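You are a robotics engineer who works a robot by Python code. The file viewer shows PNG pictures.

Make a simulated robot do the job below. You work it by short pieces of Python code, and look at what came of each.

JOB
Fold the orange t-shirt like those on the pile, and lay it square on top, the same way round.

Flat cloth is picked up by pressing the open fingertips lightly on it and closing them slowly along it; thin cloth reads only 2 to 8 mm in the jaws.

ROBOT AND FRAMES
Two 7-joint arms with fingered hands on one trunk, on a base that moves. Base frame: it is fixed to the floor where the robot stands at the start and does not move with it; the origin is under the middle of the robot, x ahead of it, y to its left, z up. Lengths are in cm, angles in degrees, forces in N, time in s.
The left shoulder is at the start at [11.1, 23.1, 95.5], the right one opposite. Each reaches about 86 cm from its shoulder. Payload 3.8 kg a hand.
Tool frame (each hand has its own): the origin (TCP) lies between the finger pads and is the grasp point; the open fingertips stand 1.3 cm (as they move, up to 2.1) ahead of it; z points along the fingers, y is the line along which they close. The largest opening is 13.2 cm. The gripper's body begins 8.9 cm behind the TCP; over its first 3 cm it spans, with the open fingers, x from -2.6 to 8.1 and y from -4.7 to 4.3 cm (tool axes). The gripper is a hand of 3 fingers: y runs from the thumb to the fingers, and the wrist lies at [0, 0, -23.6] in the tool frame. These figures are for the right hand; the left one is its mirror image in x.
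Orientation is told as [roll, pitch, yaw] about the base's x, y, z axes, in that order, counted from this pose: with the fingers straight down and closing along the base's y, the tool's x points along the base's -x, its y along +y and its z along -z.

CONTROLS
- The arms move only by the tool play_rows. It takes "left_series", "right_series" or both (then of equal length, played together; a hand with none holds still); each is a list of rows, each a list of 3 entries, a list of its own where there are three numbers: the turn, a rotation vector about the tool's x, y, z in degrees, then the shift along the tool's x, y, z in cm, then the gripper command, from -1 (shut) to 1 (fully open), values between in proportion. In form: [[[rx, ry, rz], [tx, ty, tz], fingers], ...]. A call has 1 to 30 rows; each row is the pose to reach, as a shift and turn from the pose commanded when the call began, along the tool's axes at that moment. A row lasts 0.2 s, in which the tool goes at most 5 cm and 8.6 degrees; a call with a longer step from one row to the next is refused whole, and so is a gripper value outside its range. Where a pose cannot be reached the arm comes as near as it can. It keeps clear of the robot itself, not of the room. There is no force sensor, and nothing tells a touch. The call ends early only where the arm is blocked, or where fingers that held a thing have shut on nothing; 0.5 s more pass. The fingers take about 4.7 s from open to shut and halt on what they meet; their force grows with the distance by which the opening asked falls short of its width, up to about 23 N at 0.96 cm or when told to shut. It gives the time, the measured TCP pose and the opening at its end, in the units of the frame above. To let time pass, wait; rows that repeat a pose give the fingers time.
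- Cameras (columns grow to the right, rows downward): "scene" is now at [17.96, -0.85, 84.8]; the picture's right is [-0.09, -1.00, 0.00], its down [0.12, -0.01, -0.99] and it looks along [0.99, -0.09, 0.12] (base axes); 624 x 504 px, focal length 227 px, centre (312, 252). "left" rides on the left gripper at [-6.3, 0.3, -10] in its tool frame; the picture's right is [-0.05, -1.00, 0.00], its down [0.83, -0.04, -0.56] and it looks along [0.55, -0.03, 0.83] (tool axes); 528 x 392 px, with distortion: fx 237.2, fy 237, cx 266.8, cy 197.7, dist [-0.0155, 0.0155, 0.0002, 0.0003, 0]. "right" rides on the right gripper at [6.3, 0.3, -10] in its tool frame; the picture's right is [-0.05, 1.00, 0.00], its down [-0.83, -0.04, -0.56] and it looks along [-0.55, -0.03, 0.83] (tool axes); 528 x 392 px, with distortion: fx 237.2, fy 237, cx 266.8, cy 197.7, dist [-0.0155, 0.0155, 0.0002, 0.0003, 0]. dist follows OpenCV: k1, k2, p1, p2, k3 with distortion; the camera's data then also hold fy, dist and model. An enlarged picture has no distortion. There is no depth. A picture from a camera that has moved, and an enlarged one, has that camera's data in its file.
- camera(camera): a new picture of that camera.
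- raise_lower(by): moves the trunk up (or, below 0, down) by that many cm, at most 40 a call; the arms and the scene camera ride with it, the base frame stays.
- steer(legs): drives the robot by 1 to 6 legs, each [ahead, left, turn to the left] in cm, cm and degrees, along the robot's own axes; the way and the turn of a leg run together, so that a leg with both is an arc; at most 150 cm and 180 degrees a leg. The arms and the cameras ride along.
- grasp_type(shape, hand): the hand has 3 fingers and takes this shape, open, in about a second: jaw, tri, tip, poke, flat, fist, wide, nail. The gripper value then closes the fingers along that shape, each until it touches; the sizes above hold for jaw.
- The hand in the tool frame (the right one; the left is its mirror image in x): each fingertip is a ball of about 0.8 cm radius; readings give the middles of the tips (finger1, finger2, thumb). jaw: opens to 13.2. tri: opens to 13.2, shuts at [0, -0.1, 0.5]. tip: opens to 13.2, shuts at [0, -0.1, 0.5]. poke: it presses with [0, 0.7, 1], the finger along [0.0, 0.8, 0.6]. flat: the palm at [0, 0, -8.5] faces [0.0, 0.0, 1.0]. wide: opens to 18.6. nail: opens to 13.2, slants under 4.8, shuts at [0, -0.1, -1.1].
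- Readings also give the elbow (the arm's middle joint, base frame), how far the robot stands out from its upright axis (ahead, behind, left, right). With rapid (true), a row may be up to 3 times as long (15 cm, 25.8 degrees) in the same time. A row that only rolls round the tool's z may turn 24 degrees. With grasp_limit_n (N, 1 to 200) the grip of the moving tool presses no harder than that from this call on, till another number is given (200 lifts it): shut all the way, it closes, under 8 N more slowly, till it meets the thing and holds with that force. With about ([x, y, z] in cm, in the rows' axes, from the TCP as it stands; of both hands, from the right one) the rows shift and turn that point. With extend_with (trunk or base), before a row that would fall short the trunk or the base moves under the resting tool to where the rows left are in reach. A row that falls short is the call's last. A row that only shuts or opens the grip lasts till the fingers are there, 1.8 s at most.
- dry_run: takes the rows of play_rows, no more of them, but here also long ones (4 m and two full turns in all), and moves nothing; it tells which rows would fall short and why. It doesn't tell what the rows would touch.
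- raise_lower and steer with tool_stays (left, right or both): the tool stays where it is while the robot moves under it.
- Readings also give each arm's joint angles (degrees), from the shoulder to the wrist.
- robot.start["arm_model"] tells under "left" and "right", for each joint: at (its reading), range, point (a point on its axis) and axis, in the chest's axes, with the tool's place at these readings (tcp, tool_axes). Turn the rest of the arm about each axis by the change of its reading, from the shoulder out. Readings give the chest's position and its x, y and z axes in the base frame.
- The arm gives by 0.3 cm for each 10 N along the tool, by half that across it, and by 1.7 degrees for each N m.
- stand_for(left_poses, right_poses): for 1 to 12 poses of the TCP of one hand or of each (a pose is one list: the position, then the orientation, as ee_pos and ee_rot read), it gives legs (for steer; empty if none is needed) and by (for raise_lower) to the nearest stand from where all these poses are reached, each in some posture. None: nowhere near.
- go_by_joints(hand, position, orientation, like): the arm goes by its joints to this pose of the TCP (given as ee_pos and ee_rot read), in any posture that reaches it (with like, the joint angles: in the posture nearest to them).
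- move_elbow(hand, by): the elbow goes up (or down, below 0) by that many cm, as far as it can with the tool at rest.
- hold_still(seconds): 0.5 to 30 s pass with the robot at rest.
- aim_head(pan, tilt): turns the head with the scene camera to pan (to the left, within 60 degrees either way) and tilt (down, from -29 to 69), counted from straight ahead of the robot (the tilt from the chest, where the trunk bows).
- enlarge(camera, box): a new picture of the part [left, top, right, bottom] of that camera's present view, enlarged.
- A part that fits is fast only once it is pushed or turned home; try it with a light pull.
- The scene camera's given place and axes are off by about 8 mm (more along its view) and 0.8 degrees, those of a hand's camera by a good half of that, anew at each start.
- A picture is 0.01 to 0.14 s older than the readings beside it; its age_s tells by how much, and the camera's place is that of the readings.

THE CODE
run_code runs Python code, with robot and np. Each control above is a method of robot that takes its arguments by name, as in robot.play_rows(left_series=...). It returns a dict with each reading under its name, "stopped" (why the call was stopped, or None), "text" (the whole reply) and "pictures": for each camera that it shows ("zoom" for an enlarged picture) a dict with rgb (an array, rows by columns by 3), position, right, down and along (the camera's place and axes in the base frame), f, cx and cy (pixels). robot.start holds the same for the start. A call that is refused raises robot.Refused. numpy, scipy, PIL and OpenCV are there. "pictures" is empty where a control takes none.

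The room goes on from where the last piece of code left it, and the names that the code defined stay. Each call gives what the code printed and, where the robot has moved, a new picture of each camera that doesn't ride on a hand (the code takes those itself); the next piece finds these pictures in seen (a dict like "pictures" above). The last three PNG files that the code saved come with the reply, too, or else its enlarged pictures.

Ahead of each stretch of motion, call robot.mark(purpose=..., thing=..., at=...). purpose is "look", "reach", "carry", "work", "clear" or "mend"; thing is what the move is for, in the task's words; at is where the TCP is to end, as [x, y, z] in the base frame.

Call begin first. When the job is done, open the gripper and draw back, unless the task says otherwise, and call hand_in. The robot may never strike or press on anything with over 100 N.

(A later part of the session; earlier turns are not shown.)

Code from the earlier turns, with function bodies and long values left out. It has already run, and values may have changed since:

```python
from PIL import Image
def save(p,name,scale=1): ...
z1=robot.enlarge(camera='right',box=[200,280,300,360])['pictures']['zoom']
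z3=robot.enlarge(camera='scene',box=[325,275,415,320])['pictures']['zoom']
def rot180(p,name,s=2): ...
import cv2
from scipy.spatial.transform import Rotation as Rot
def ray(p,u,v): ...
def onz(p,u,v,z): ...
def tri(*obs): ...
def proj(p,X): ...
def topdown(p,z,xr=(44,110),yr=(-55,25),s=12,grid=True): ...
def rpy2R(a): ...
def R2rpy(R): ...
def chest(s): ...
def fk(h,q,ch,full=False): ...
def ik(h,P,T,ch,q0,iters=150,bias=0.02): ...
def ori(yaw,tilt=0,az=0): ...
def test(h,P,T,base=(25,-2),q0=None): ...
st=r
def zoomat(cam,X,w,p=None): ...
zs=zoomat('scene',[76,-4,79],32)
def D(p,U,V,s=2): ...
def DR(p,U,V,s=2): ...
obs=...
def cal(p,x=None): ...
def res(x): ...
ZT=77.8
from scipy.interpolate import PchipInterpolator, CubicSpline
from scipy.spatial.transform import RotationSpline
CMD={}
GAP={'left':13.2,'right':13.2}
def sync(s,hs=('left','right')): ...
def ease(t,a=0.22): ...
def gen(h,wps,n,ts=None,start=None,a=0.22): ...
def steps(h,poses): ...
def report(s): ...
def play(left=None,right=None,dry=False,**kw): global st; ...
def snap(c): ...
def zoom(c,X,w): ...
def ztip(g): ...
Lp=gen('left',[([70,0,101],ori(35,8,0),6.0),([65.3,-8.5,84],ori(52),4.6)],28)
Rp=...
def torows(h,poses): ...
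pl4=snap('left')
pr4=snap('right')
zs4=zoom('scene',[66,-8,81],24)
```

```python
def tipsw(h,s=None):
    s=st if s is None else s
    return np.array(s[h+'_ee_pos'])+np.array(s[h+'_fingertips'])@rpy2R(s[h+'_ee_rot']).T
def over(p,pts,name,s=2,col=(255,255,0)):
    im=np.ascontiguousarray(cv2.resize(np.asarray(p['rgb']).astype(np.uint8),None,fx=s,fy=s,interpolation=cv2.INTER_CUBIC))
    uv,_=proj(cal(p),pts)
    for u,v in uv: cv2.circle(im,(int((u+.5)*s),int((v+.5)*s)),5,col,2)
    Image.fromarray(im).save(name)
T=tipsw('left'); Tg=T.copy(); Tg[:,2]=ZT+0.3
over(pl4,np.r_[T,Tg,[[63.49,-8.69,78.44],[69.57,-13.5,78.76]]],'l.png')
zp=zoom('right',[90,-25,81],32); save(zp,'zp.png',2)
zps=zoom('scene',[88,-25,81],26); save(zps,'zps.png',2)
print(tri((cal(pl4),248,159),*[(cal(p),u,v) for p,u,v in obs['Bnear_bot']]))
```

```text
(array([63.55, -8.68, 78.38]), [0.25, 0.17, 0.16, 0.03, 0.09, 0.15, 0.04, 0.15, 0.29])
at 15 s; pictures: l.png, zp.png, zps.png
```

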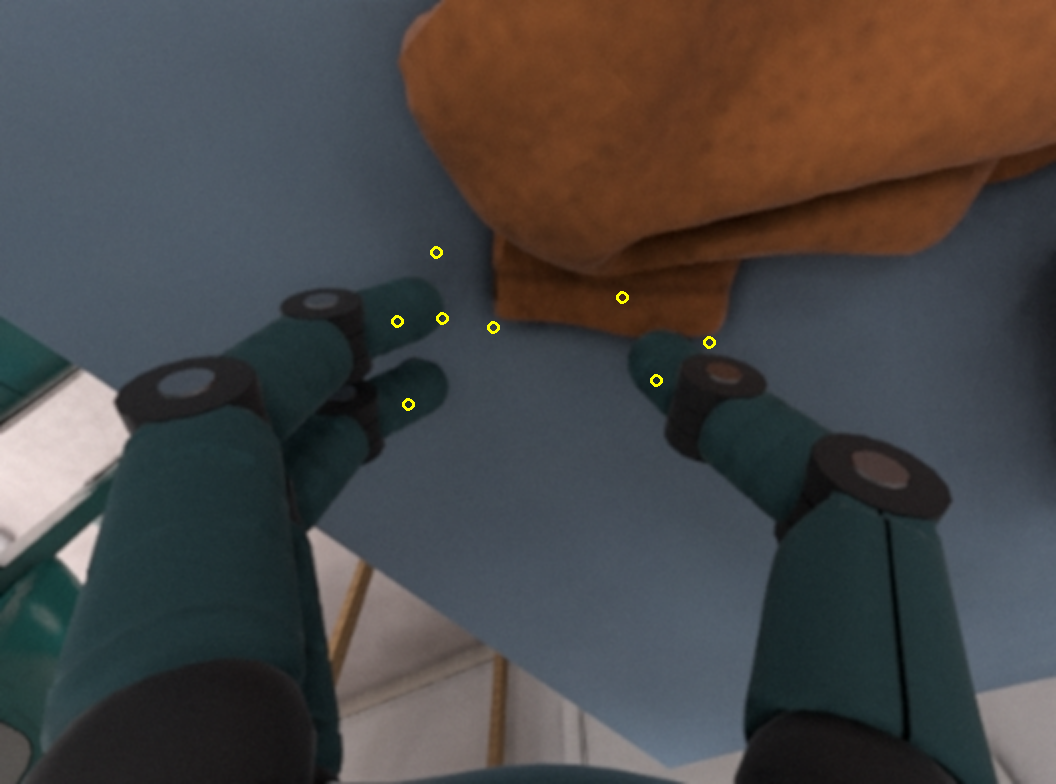

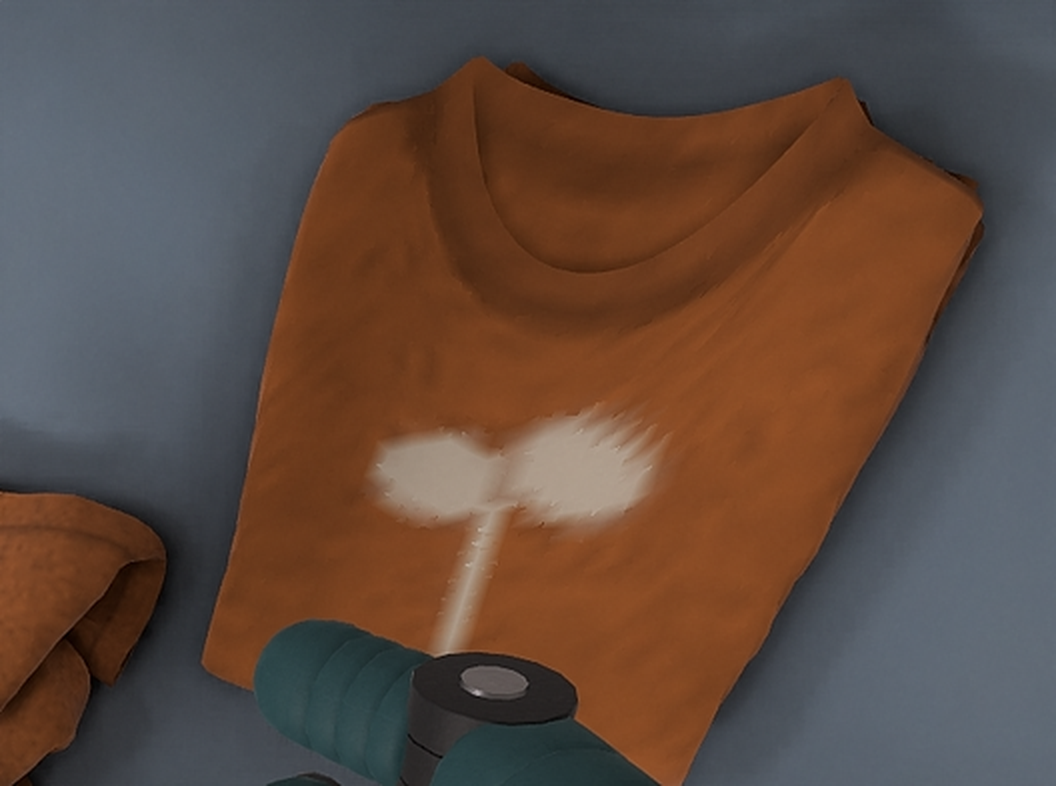

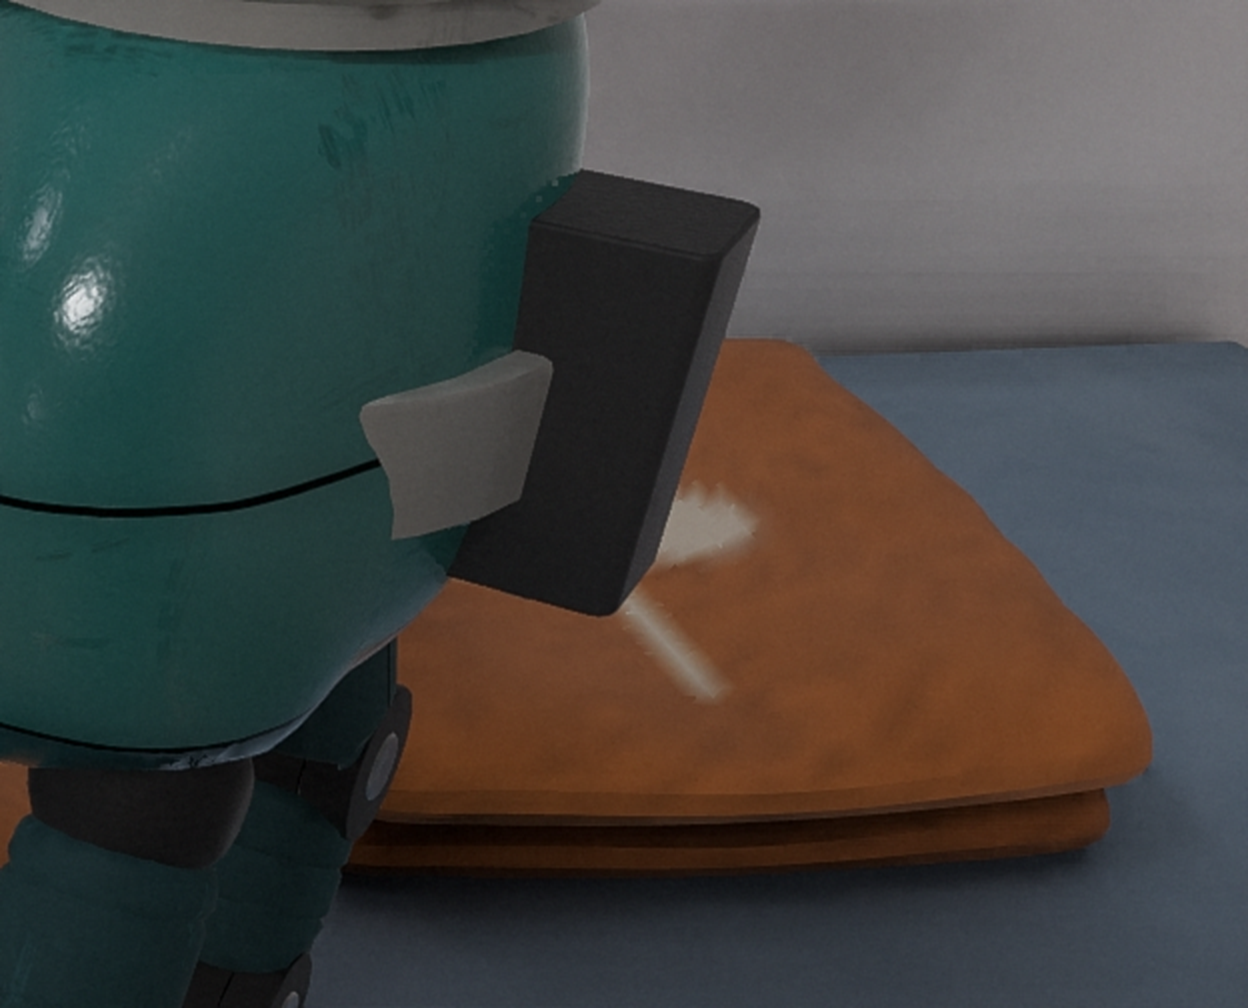

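```python
def ctri(*o): return tri(*[(cal(p),u,v) for p,u,v in o])
print('collar L',ctri(D(zp,478,57),D(z1,775,645),D(zs,1000,92)))
print('collar R',ctri(D(zp,845,78),D(z1,428,670),D(zs,1243,70)))
print('stem',ctri(D(zps,720,697),D(z1,508,292),D(z3,690,464)))
print('leafjoin',ctri(D(zp,497,505),D(z1,537,422)))
print('near L',ctri(D(zp,203,665),D(z1,856,206),D(z3,346,478),D(zs,1088,382)))
print('near R',ctri(D(zps,1152,745),D(z1,140,228),D(z3,1094,500)))
print('far R',ctri(D(zp,983,208),D(z1,245,648),D(zps,800,345)))
Image.fromarray(topdown(cal(zp),81.5,xr=(74,102),yr=(-40,-10),s=30)).save('t1.png')
robot.mark(purpose='reach',thing='orange t-shirt, near sleeve',at=[65.3,-8.5,79.0])
r=play(gen('left',[([65.35,-8.45,79.0],None,None)],8))
zs5=zoom('scene',[65,-8,79],14); save(zs5,'zs.png',1)
```

```text
collar L (array([ 99.15, -19.91,  80.27]), [0.76, 0.56, 0.22])
collar R (array([ 99.71, -29.28,  80.57]), [0.83, 0.64, 0.2])
stem (array([ 81.19, -24.7 ,  81.12]), [0.03, 0.01, 0.03])
leafjoin (array([ 87.13, -25.19,  80.8 ]), [0.59, 0.59])
near L (array([ 79.52, -17.45,  80.63]), [0.98, 0.48, 0.51, 0.26])
near R (array([ 79.85, -32.68,  80.36]), [0.16, 0.2, 0.05])
far R (array([ 97.09, -33.6 ,  81.06]), [0.75, 0.55, 0.21])
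t 17.0 stopped None
left [65.42, -8.57, 79.82] cmd [65.35 -8.45 79.  ] rot [-0.7, -0.3, 51.8] gap 4.74 q [96.2, 17.7, -98.1, 84.3, -91.5, 64.5, 48.6] elb [60.6, 18.11, 116.23] tips [[-1.18, 3.24, 0.49], [1.21, 3.19, 0.47], [0.03, -3.15, 0.25]]
right [79.87, -19.93, 103.93] cmd [ 80. -20. 104.] rot [-19.0, 20.8, -168.5] gap 5.55 q [86.6, 69.5, -64.6, 96.6, -79.2, 66.6, -59.1] elb [51.21, -48.6, 122.3] tips [[1.2, 3.66, 0.59], [-1.17, 3.65, 0.6], [0.04, -3.75, 0.46]]
at 17 s; pictures: scene, t1.png, zs.png
```

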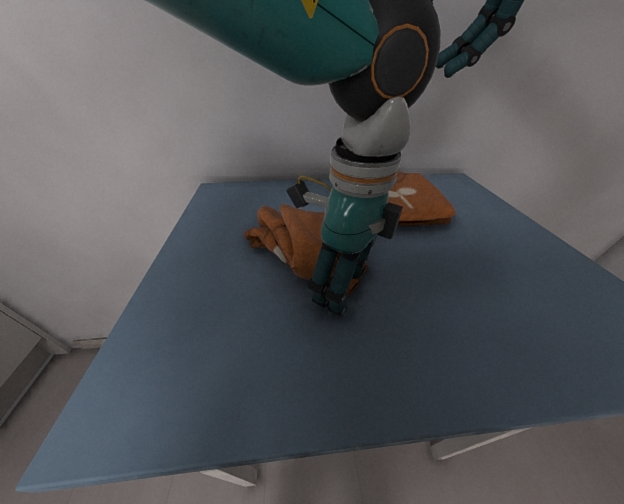

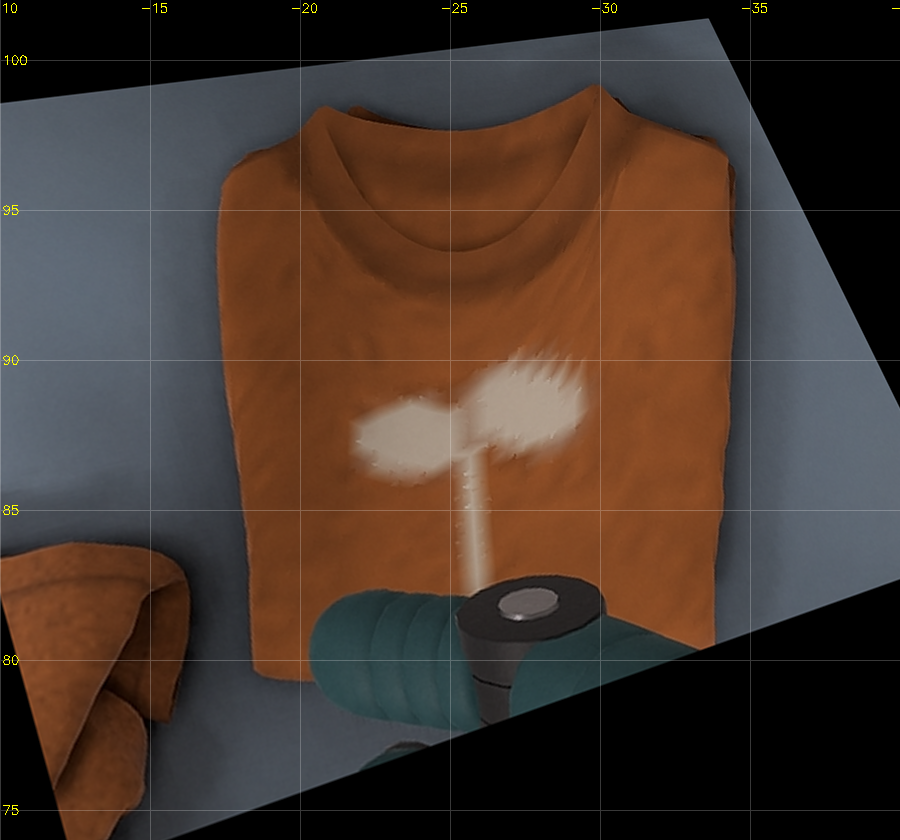

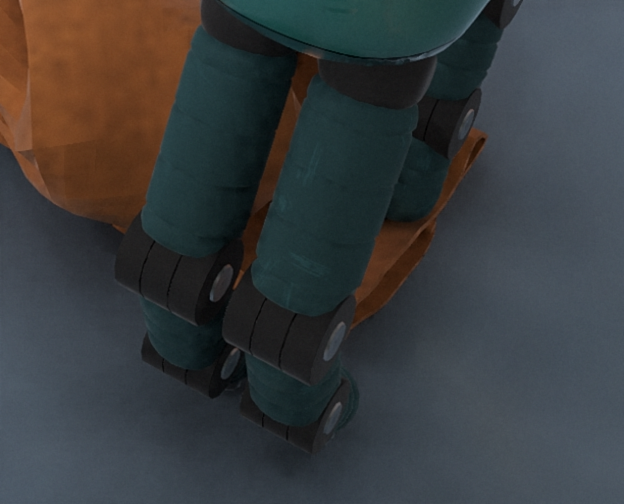

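```python
p=snap('left'); save(p,'l0.png',2)
def trot(R,v): return R@Rot.from_rotvec(v,degrees=True).as_matrix()
robot.mark(purpose='reach',thing='orange t-shirt, near sleeve',at=[65.4,-8.5,79.3])
R1=trot(ori(52),[4,0,0])
P=np.array([65.35,-8.45,79.4])
seq=[(P+[0,0,-0.15],trot(ori(52),[2,0,0]),4.6),(P,R1,4.6)]+[(P+[0,0,-0.01*i],R1,g) for i,g in enumerate([4.1,3.6,3.1,2.6,2.1,1.6,1.1,0.5,0,0,0])]
r=play(seq)
p=snap('left'); save(p,'l.png',2)
zs5=zoom('scene',[65,-8,79],14); save(zs5,'zs.png',1)
```

```text
t 21.2 stopped None
left [65.41, -8.49, 79.61] cmd [65.35 -8.45 79.3 ] rot [-3.9, -0.1, 51.8] gap 0.75 q [96.2, 19.5, -98.9, 88.3, -95.7, 61.6, 52.5] elb [60.81, 19.11, 116.41] tips [[-1.19, 0.89, 0.36], [1.27, 0.7, 0.33], [-0.02, -0.51, 0.1]]
right [79.94, -19.97, 104.03] cmd [ 80. -20. 104.] rot [-19.0, 20.9, -168.5] gap 5.55 q [86.8, 69.7, -64.5, 96.7, -79.2, 66.7, -59.0] elb [51.2, -48.68, 122.39] tips [[1.2, 3.66, 0.59], [-1.17, 3.65, 0.6], [0.04, -3.75, 0.46]]
at 21 s; pictures: scene, l0.png, l.png, zs.png
```

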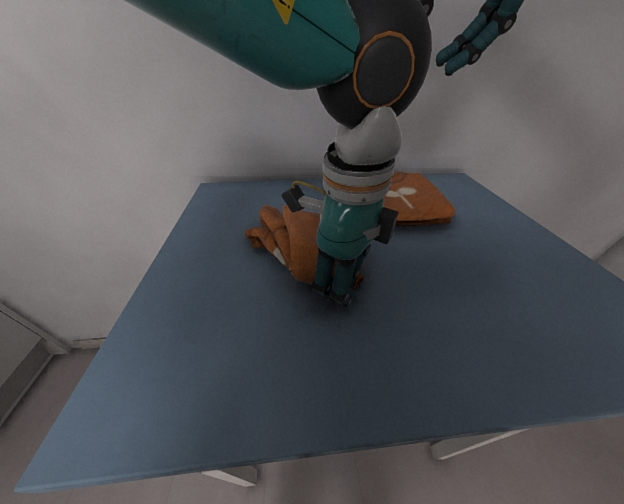

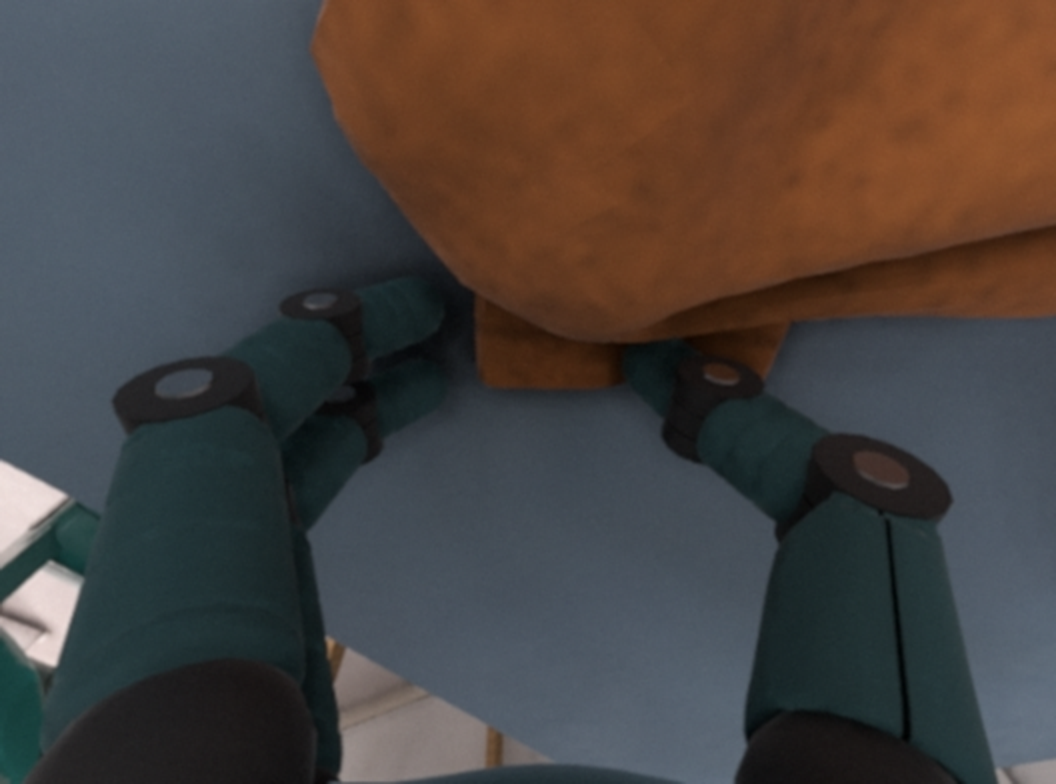

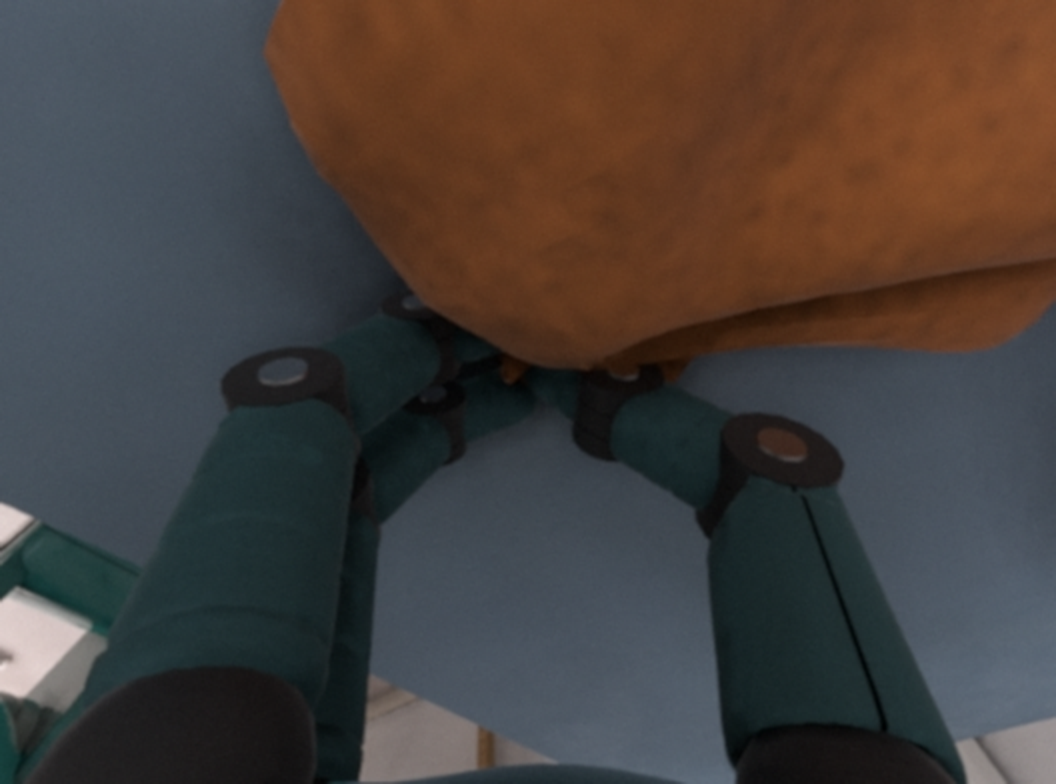

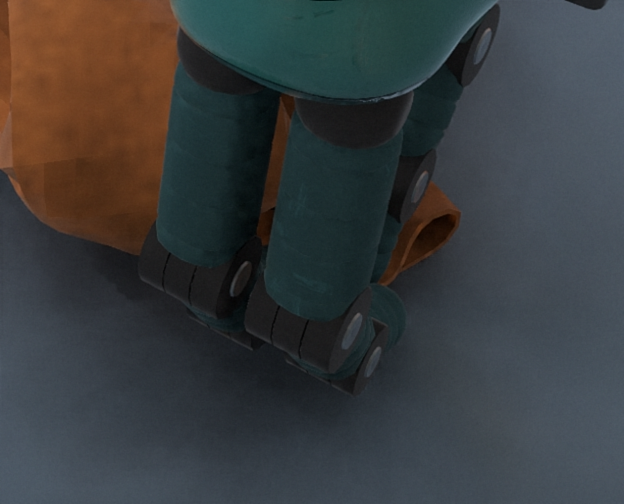

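```python
Lp=gen('left',[([64,-8.3,81.5],ori(48),0),([61,-3,84],ori(25,22,-65),0)],16,ts=[0.3,1])
Rp=gen('right',[([85,-2,92],ori(205,22,50),5.5)],16)
r=play(Lp,Rp,dry=True)
if 'every row' in r['text']:
    robot.mark(purpose='reach',thing='orange t-shirt, far sleeve',at=[85,-2,92])
    r=play(Lp,Rp)
    pl5=snap('left'); pr5=snap('right'); zs5=zoom('scene',[74,0,80],36)
    save(pl5,'l.png',2); save(pr5,'r.png',2); save(zs5,'zs.png',2)
```

```text
{'left': (np.float64(0.93), np.float64(4.47)), 'right': (np.float64(1.78), np.float64(0.98))}
every row is in reach
left fingertips at the last pose, as now bent (base frame): [[61.8, -1.8, 83.4], [59.7, -3.0, 83.5], [61.2, -3.4, 84.2]]
right fingertips at the last pose, as now bent (base frame): [[87.7, -4.5, 91.3], [85.7, -5.4, 90.5], [83.4, 1.4, 92.3]]
t 25.0 stopped None
left [61.0, -2.98, 84.08] cmd [61. -3. 84.] rot [-22.0, 0.0, 25.2] gap 0.51 q [94.7, 42.6, -100.8, 121.3, -120.1, 47.7, 45.5] elb [59.32, 31.69, 119.41] tips [[-1.19, 0.89, 0.36], [1.26, 0.64, 0.34], [-0.01, -0.38, 0.15]]
right [84.96, -1.95, 92.05] cmd [85. -2. 92.] rot [-9.7, 20.0, -156.8] gap 5.55 q [90.2, 33.9, -75.0, 71.9, -95.2, 63.0, -57.9] elb [60.3, -31.81, 116.59] tips [[1.2, 3.66, 0.59], [-1.17, 3.65, 0.6], [0.04, -3.75, 0.46]]
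at 25 s; pictures: scene, l.png, r.png, zs.png
```

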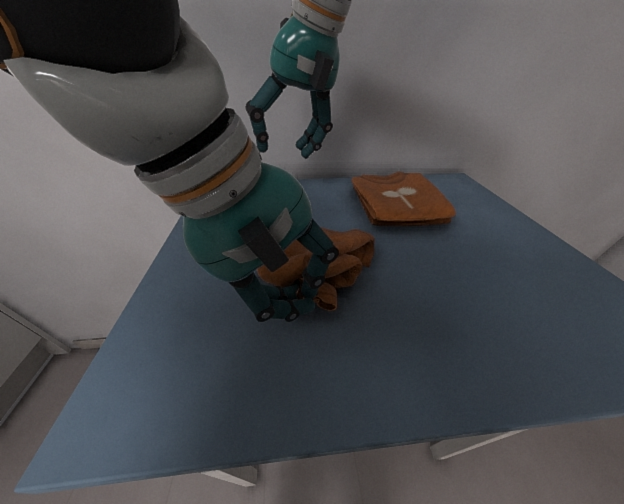

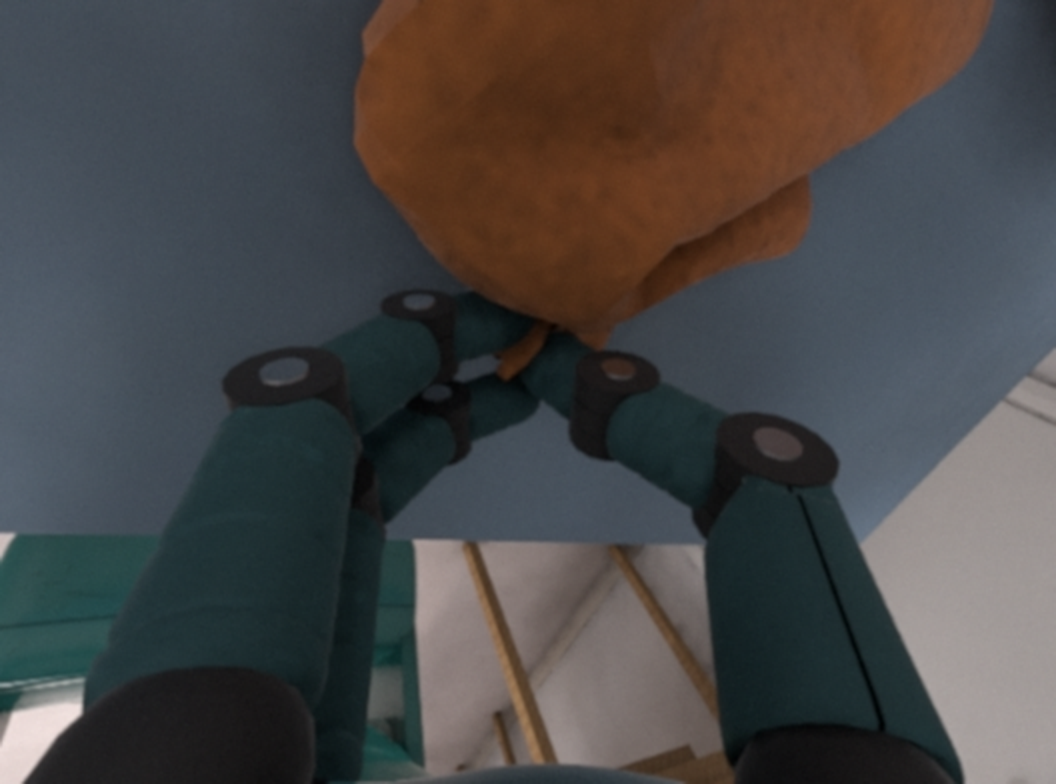

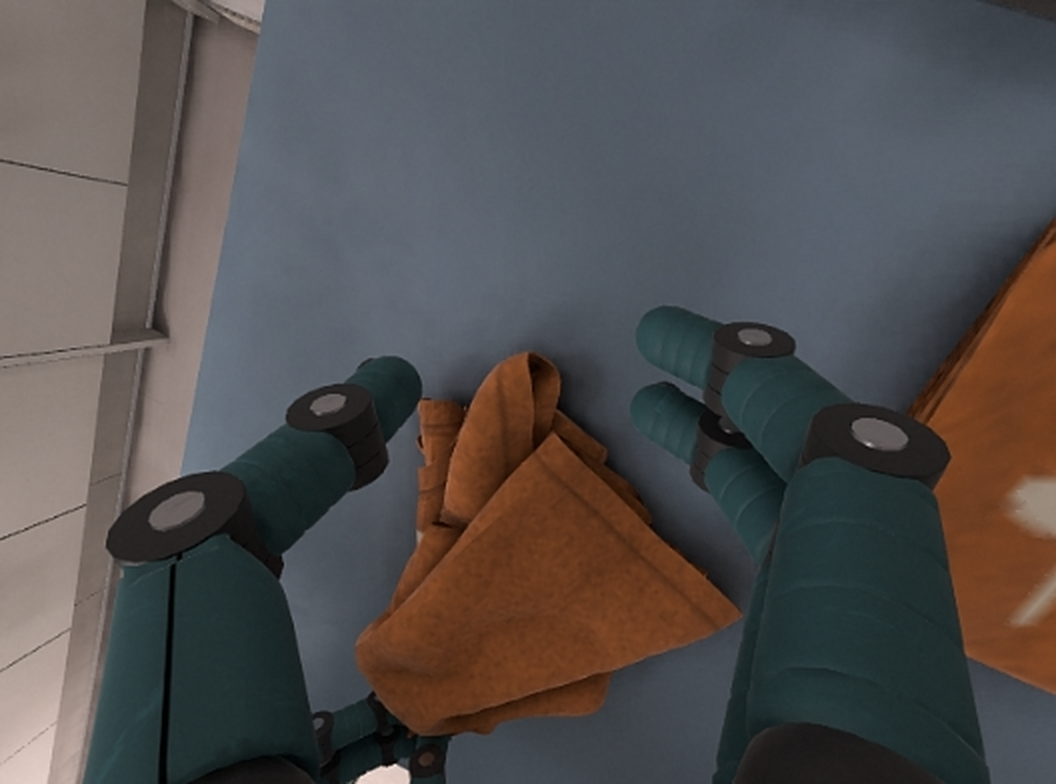

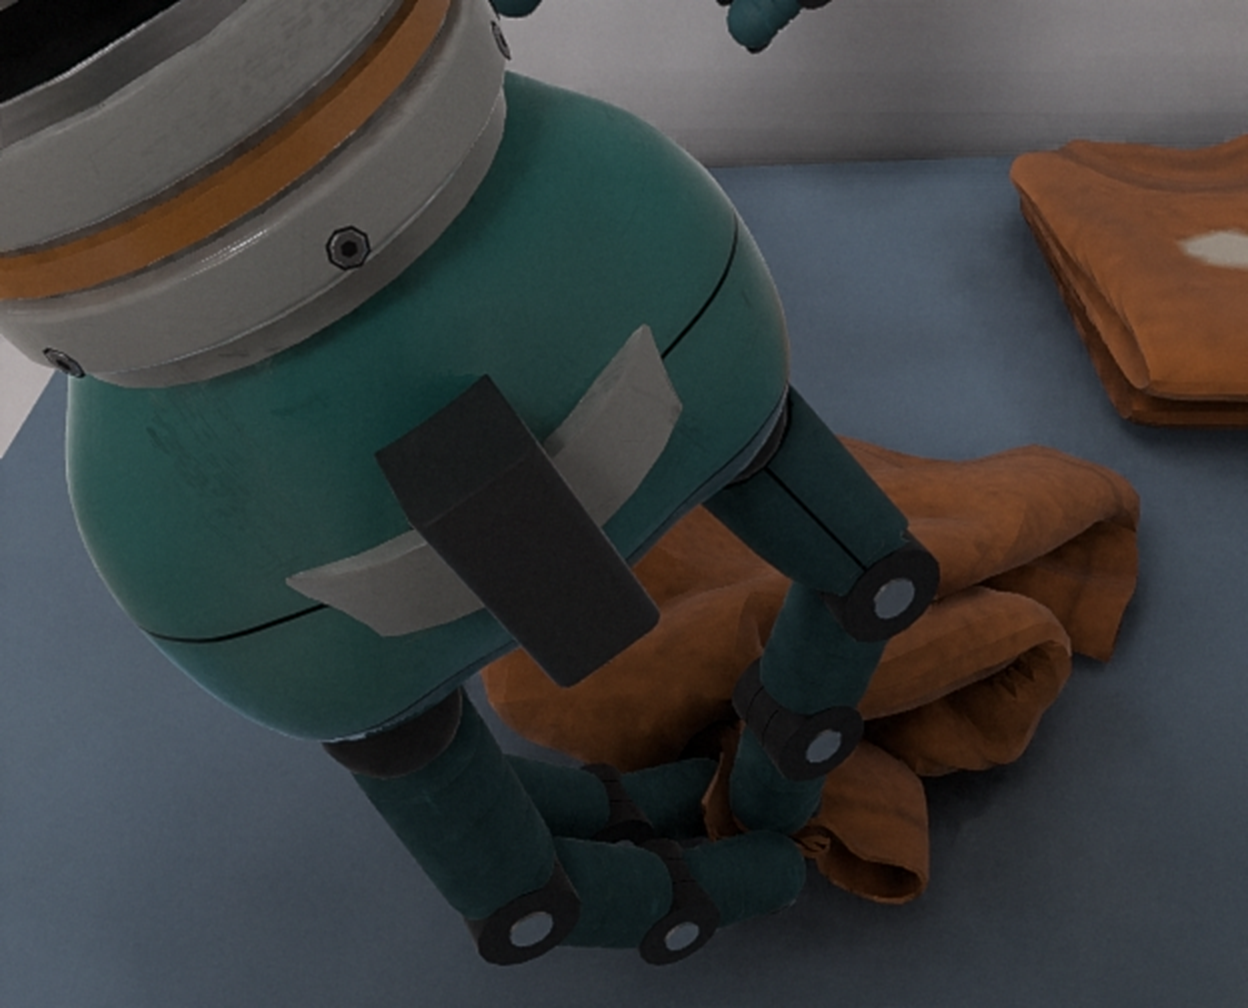

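```python
zr5=zoom('right',[83,0,80],16); save(zr5,'zr.png',2)
for z in (79.5,80.4,81.3): print(onz(cal(pr5),528/2,353/2,z).round(2), onz(cal(pr5),553/2,432/2,z+1.5).round(2))
Image.fromarray(topdown(cal(pr5),80.4,xr=(70,92),yr=(-14,12),s=36)).save('t1.png')
```

```text
[83.36 -0.36 79.5 ] [80.57 -3.29 81.  ]
[83.55 -0.45 80.4 ] [80.88 -3.27 81.9 ]
[83.75 -0.54 81.3 ] [81.2  -3.24 82.8 ]
at 25 s; pictures: zr.png, t1.png
```

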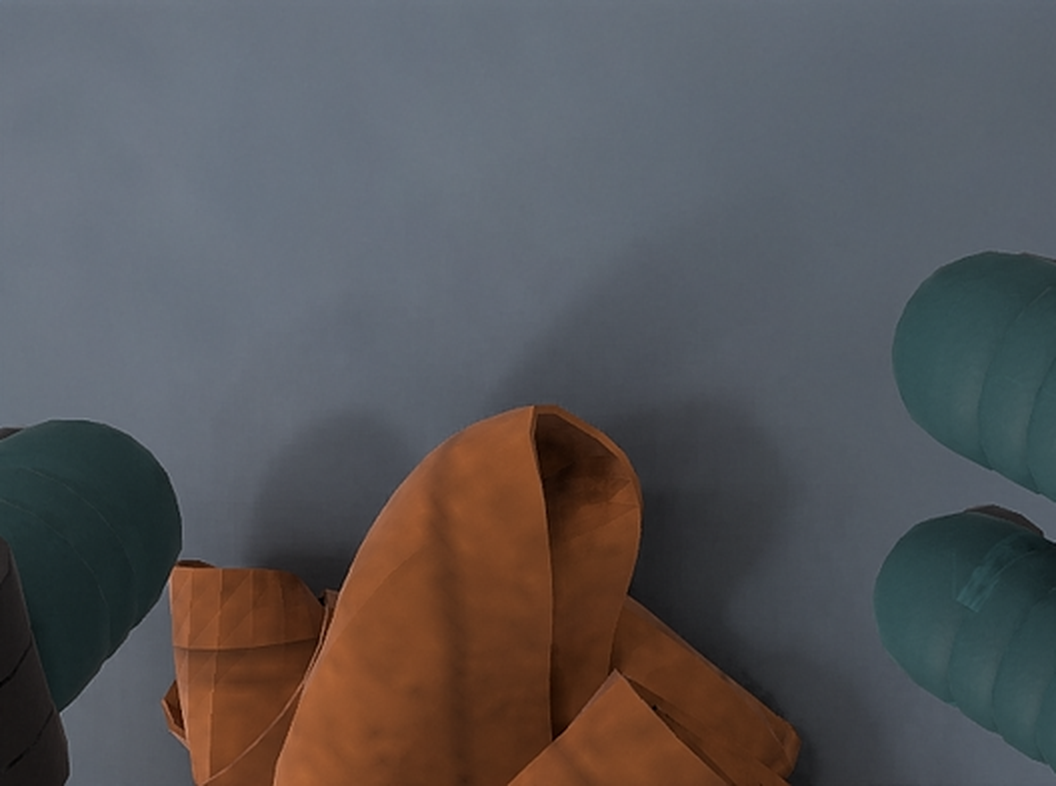

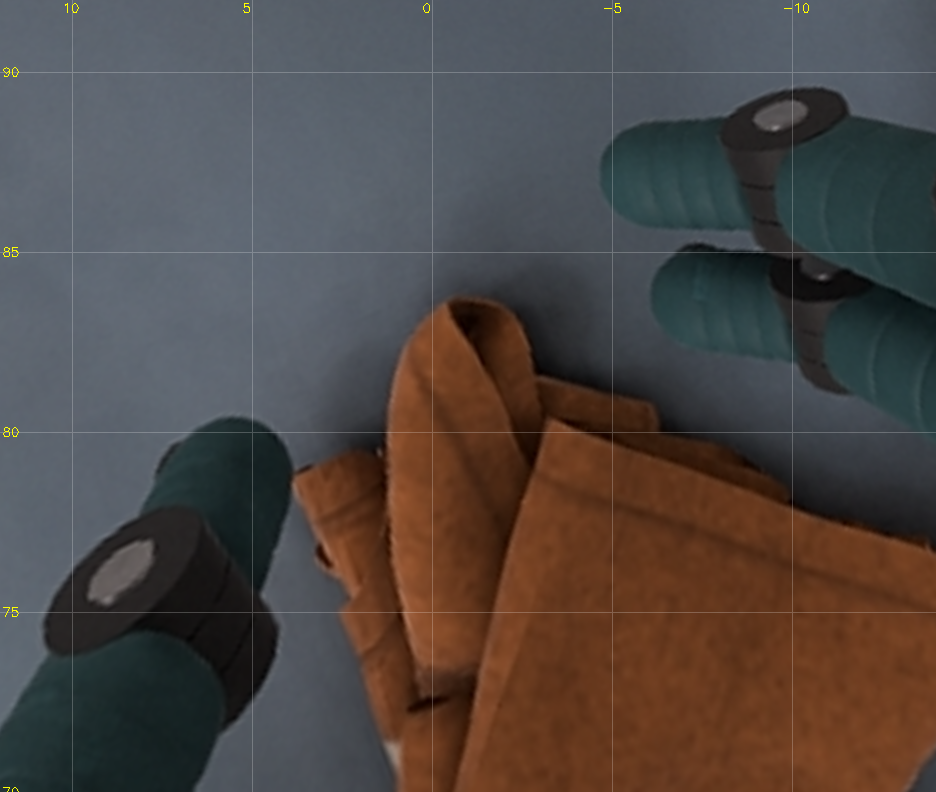

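```python
RA=ori(200,15,25)
Rp=gen('right',[([82.4,-0.6,84.5],RA,5.2),([81.9,-0.55,80.0],RA,5.2)],12,ts=[0.6,1])
Rp+=[(Rp[-1][0],RA,g) for g in (4.7,4.2,3.7,3.2,2.7,2.2,1.7,1.2,0.6,0,0)]
r=play(None,Rp,dry=True)
if 'every row' in r['text']:
    robot.mark(purpose='reach',thing='orange t-shirt, far sleeve',at=[81.9,-0.55,80])
    r=play(None,Rp)
    pr6=snap('right'); save(pr6,'r.png',2)
```

```text
{'right': (np.float64(1.48), np.float64(2.35))}
every row is in reach
right fingertips at the last pose, as now bent (base frame): [[84.3, -3.4, 79.7], [82.1, -4.2, 79.1], [80.7, 3.0, 79.7]]
t 31.3 stopped None
left [60.99, -2.99, 84.07] cmd [61. -3. 84.] rot [-21.9, 0.1, 25.2] gap 0.51 q [94.7, 42.6, -100.8, 121.2, -120.0, 47.7, 45.5] elb [59.32, 31.69, 119.41] tips [[-1.19, 0.89, 0.36], [1.26, 0.64, 0.34], [-0.01, -0.38, 0.15]]
right [81.86, -0.53, 80.08] cmd [81.9  -0.55 80.  ] rot [-1.4, 15.1, -160.2] gap 0.48 q [85.7, 22.9, -84.6, 66.1, -105.8, 61.4, -44.5] elb [60.1, -26.7, 111.71] tips [[1.16, 0.21, 0.11], [-1.2, 0.92, 0.44], [-0.04, -0.26, -0.05]]
at 31 s; pictures: scene, r.png
```

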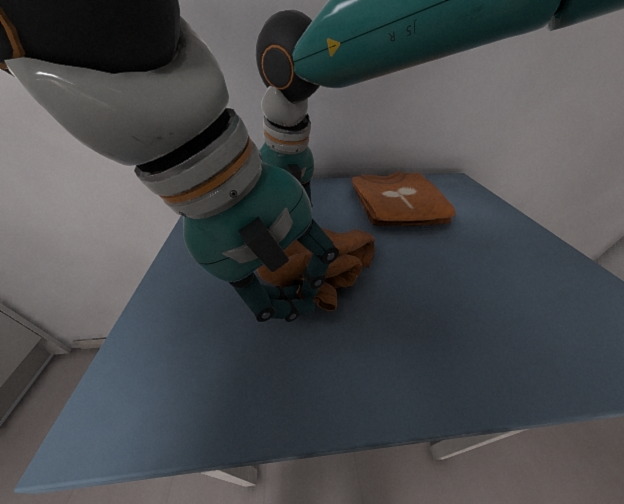

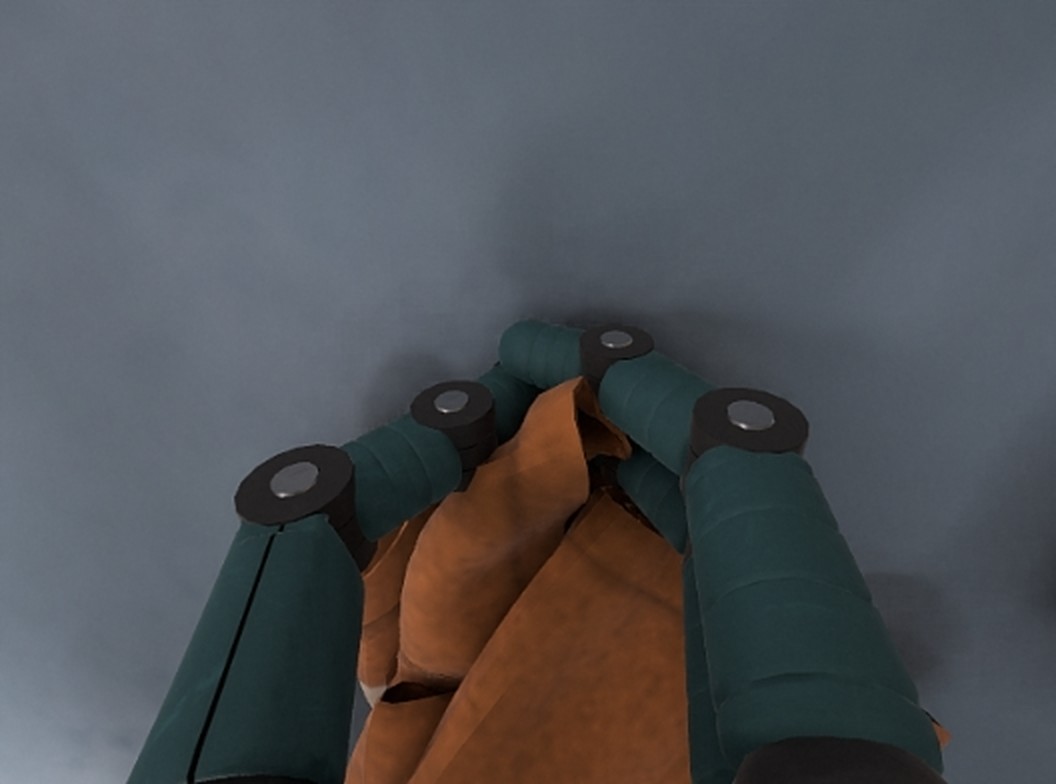

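```python
z=robot.enlarge(camera='right',box=[200,140,360,280])['pictures']['zoom']; save(z,'zr.png',2)
```

```text
at 31 s; pictures: zr.png
```

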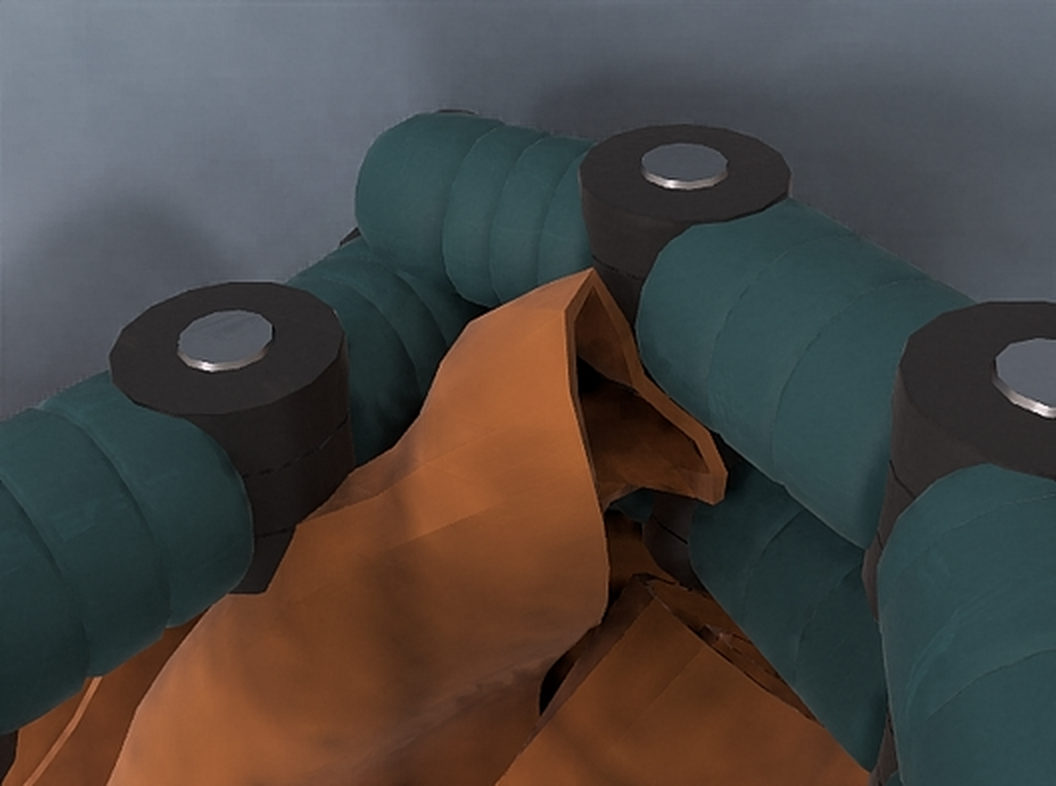

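```python
Lp=gen('left',[([62,5,95],ori(0,25,-50),0)],14)
Rp=gen('right',[([81.7,-1.2,84],ori(195,17,25),0),([79,-8,95],ori(165,28,35),0)],14,ts=[0.3,1])
r=play(Lp,Rp,dry=True)
if 'every row' in r['text']:
    robot.mark(purpose='work',thing='orange t-shirt, lift by both sleeves',at=[79,-8,95])
    r=play(Lp,Rp)
    save(snap('left'),'l.png',2); save(snap('right'),'r.png',2)
```

```text
{'left': (np.float64(1.25), np.float64(2.48)), 'right': (np.float64(1.96), np.float64(4.9))}
every row is in reach
left fingertips at the last pose, as now bent (base frame): [[63.3, 5.8, 94.8], [61.0, 5.4, 94.3], [62.0, 4.6, 95.1]]
right fingertips at the last pose, as now bent (base frame): [[80.1, -8.5, 95.2], [77.9, -8.3, 94.0], [79.0, -7.8, 95.1]]
t 34.5 stopped None
left [62.05, 5.04, 95.06] cmd [62.  5. 95.] rot [-19.6, -15.6, 3.0] gap 0.51 q [112.0, 63.3, -105.1, 136.4, -111.4, 46.1, 15.8] elb [53.48, 39.22, 130.11] tips [[-1.18, 0.88, 0.32], [1.26, 0.64, 0.34], [-0.01, -0.38, 0.15]]
right [79.0, -7.91, 95.02] cmd [79. -8. 95.] rot [-22.0, 17.6, 161.8] gap 0.45 q [87.1, 51.6, -73.7, 103.6, -109.2, 63.2, -0.2] elb [57.11, -41.22, 118.29] tips [[1.16, 0.21, 0.11], [-1.2, 0.92, 0.44], [-0.04, -0.26, -0.05]]
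at 35 s; pictures: scene, l.png, r.png
```

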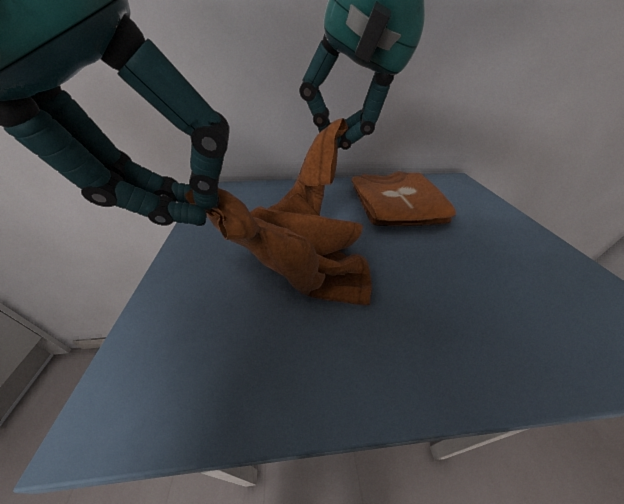

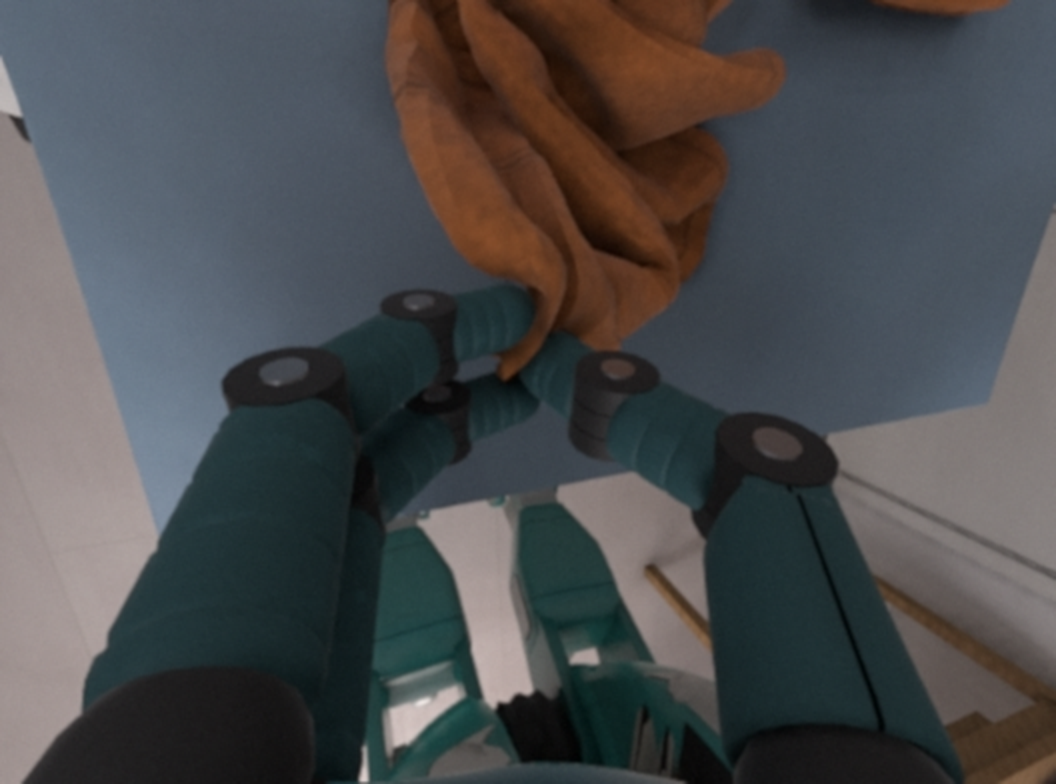

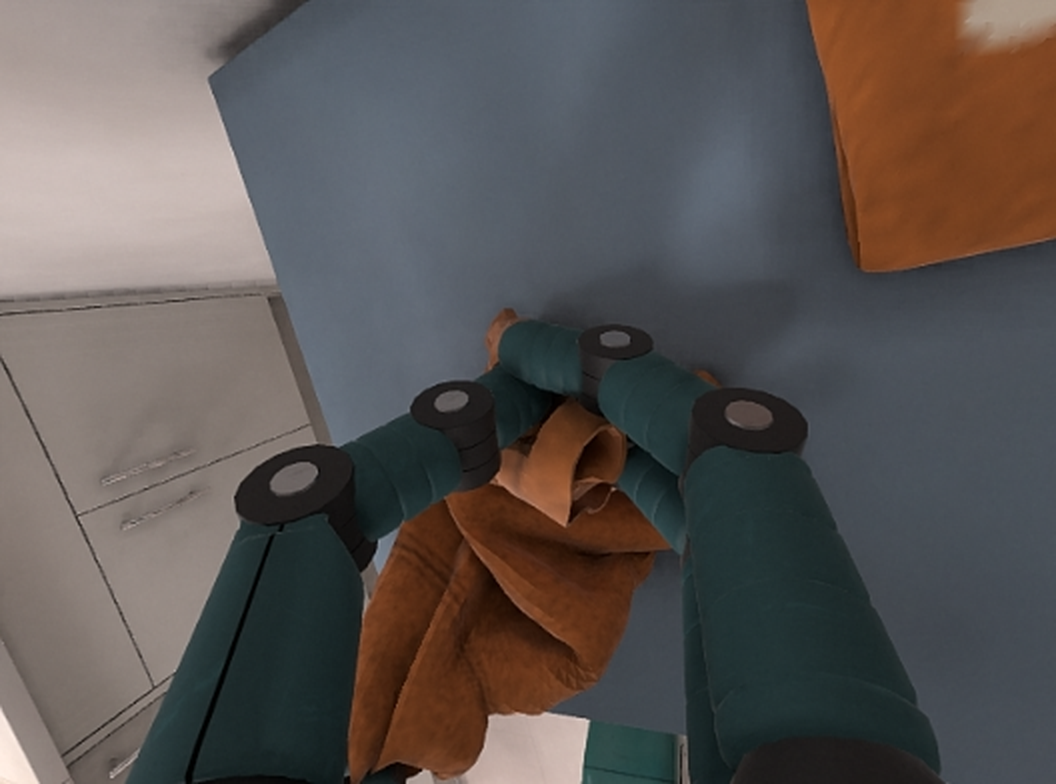

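```python
Lp=gen('left',[([68,12,109],ori(-40,35,-45),0),([77,17,122],ori(-80,45,-45),0)],22)
Rp=gen('right',[([76,-12,109],ori(130,38,42),0),([77,-17,122],ori(100,45,45),0)],22)
r=play(Lp,Rp,dry=True)
if 'every row' in r['text']:
    robot.mark(purpose='work',thing='orange t-shirt, lift and spread',at=[77,-17,122])
    r=play(Lp,Rp)
    save(snap('left'),'l.png',2); save(snap('right'),'r.png',2); save(snap('scene'),'s.png',2)
```

```text
{'left': (np.float64(1.97), np.float64(4.85)), 'right': (np.float64(1.81), np.float64(4.04))}
every row is in reach
left fingertips at the last pose, as now bent (base frame): [[78.0, 16.1, 122.9], [77.7, 18.0, 121.4], [76.7, 16.8, 121.8]]
right fingertips at the last pose, as now bent (base frame): [[77.2, -18.0, 121.4], [76.1, -15.7, 121.7], [77.1, -17.0, 122.2]]
t 41.1 stopped None
left [77.04, 16.97, 122.12] cmd [ 77.  17. 122.] rot [29.8, -35.6, -89.6] gap 0.45 q [122.5, 87.6, -90.7, 106.2, -61.5, 52.0, -126.6] elb [42.1, 47.2, 133.8] tips [[-1.18, 0.88, 0.32], [1.26, 0.64, 0.34], [-0.01, -0.38, 0.15]]
right [76.93, -16.99, 122.06] cmd [ 77. -17. 122.] rot [-39.5, -23.9, 108.7] gap 0.45 q [93.1, 76.7, -48.8, 107.2, -79.6, 67.4, 47.7] elb [48.1, -50.39, 126.91] tips [[1.16, 0.21, 0.11], [-1.2, 0.92, 0.44], [-0.04, -0.26, -0.05]]
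at 42 s; pictures: scene, l.png, r.png, s.png
```

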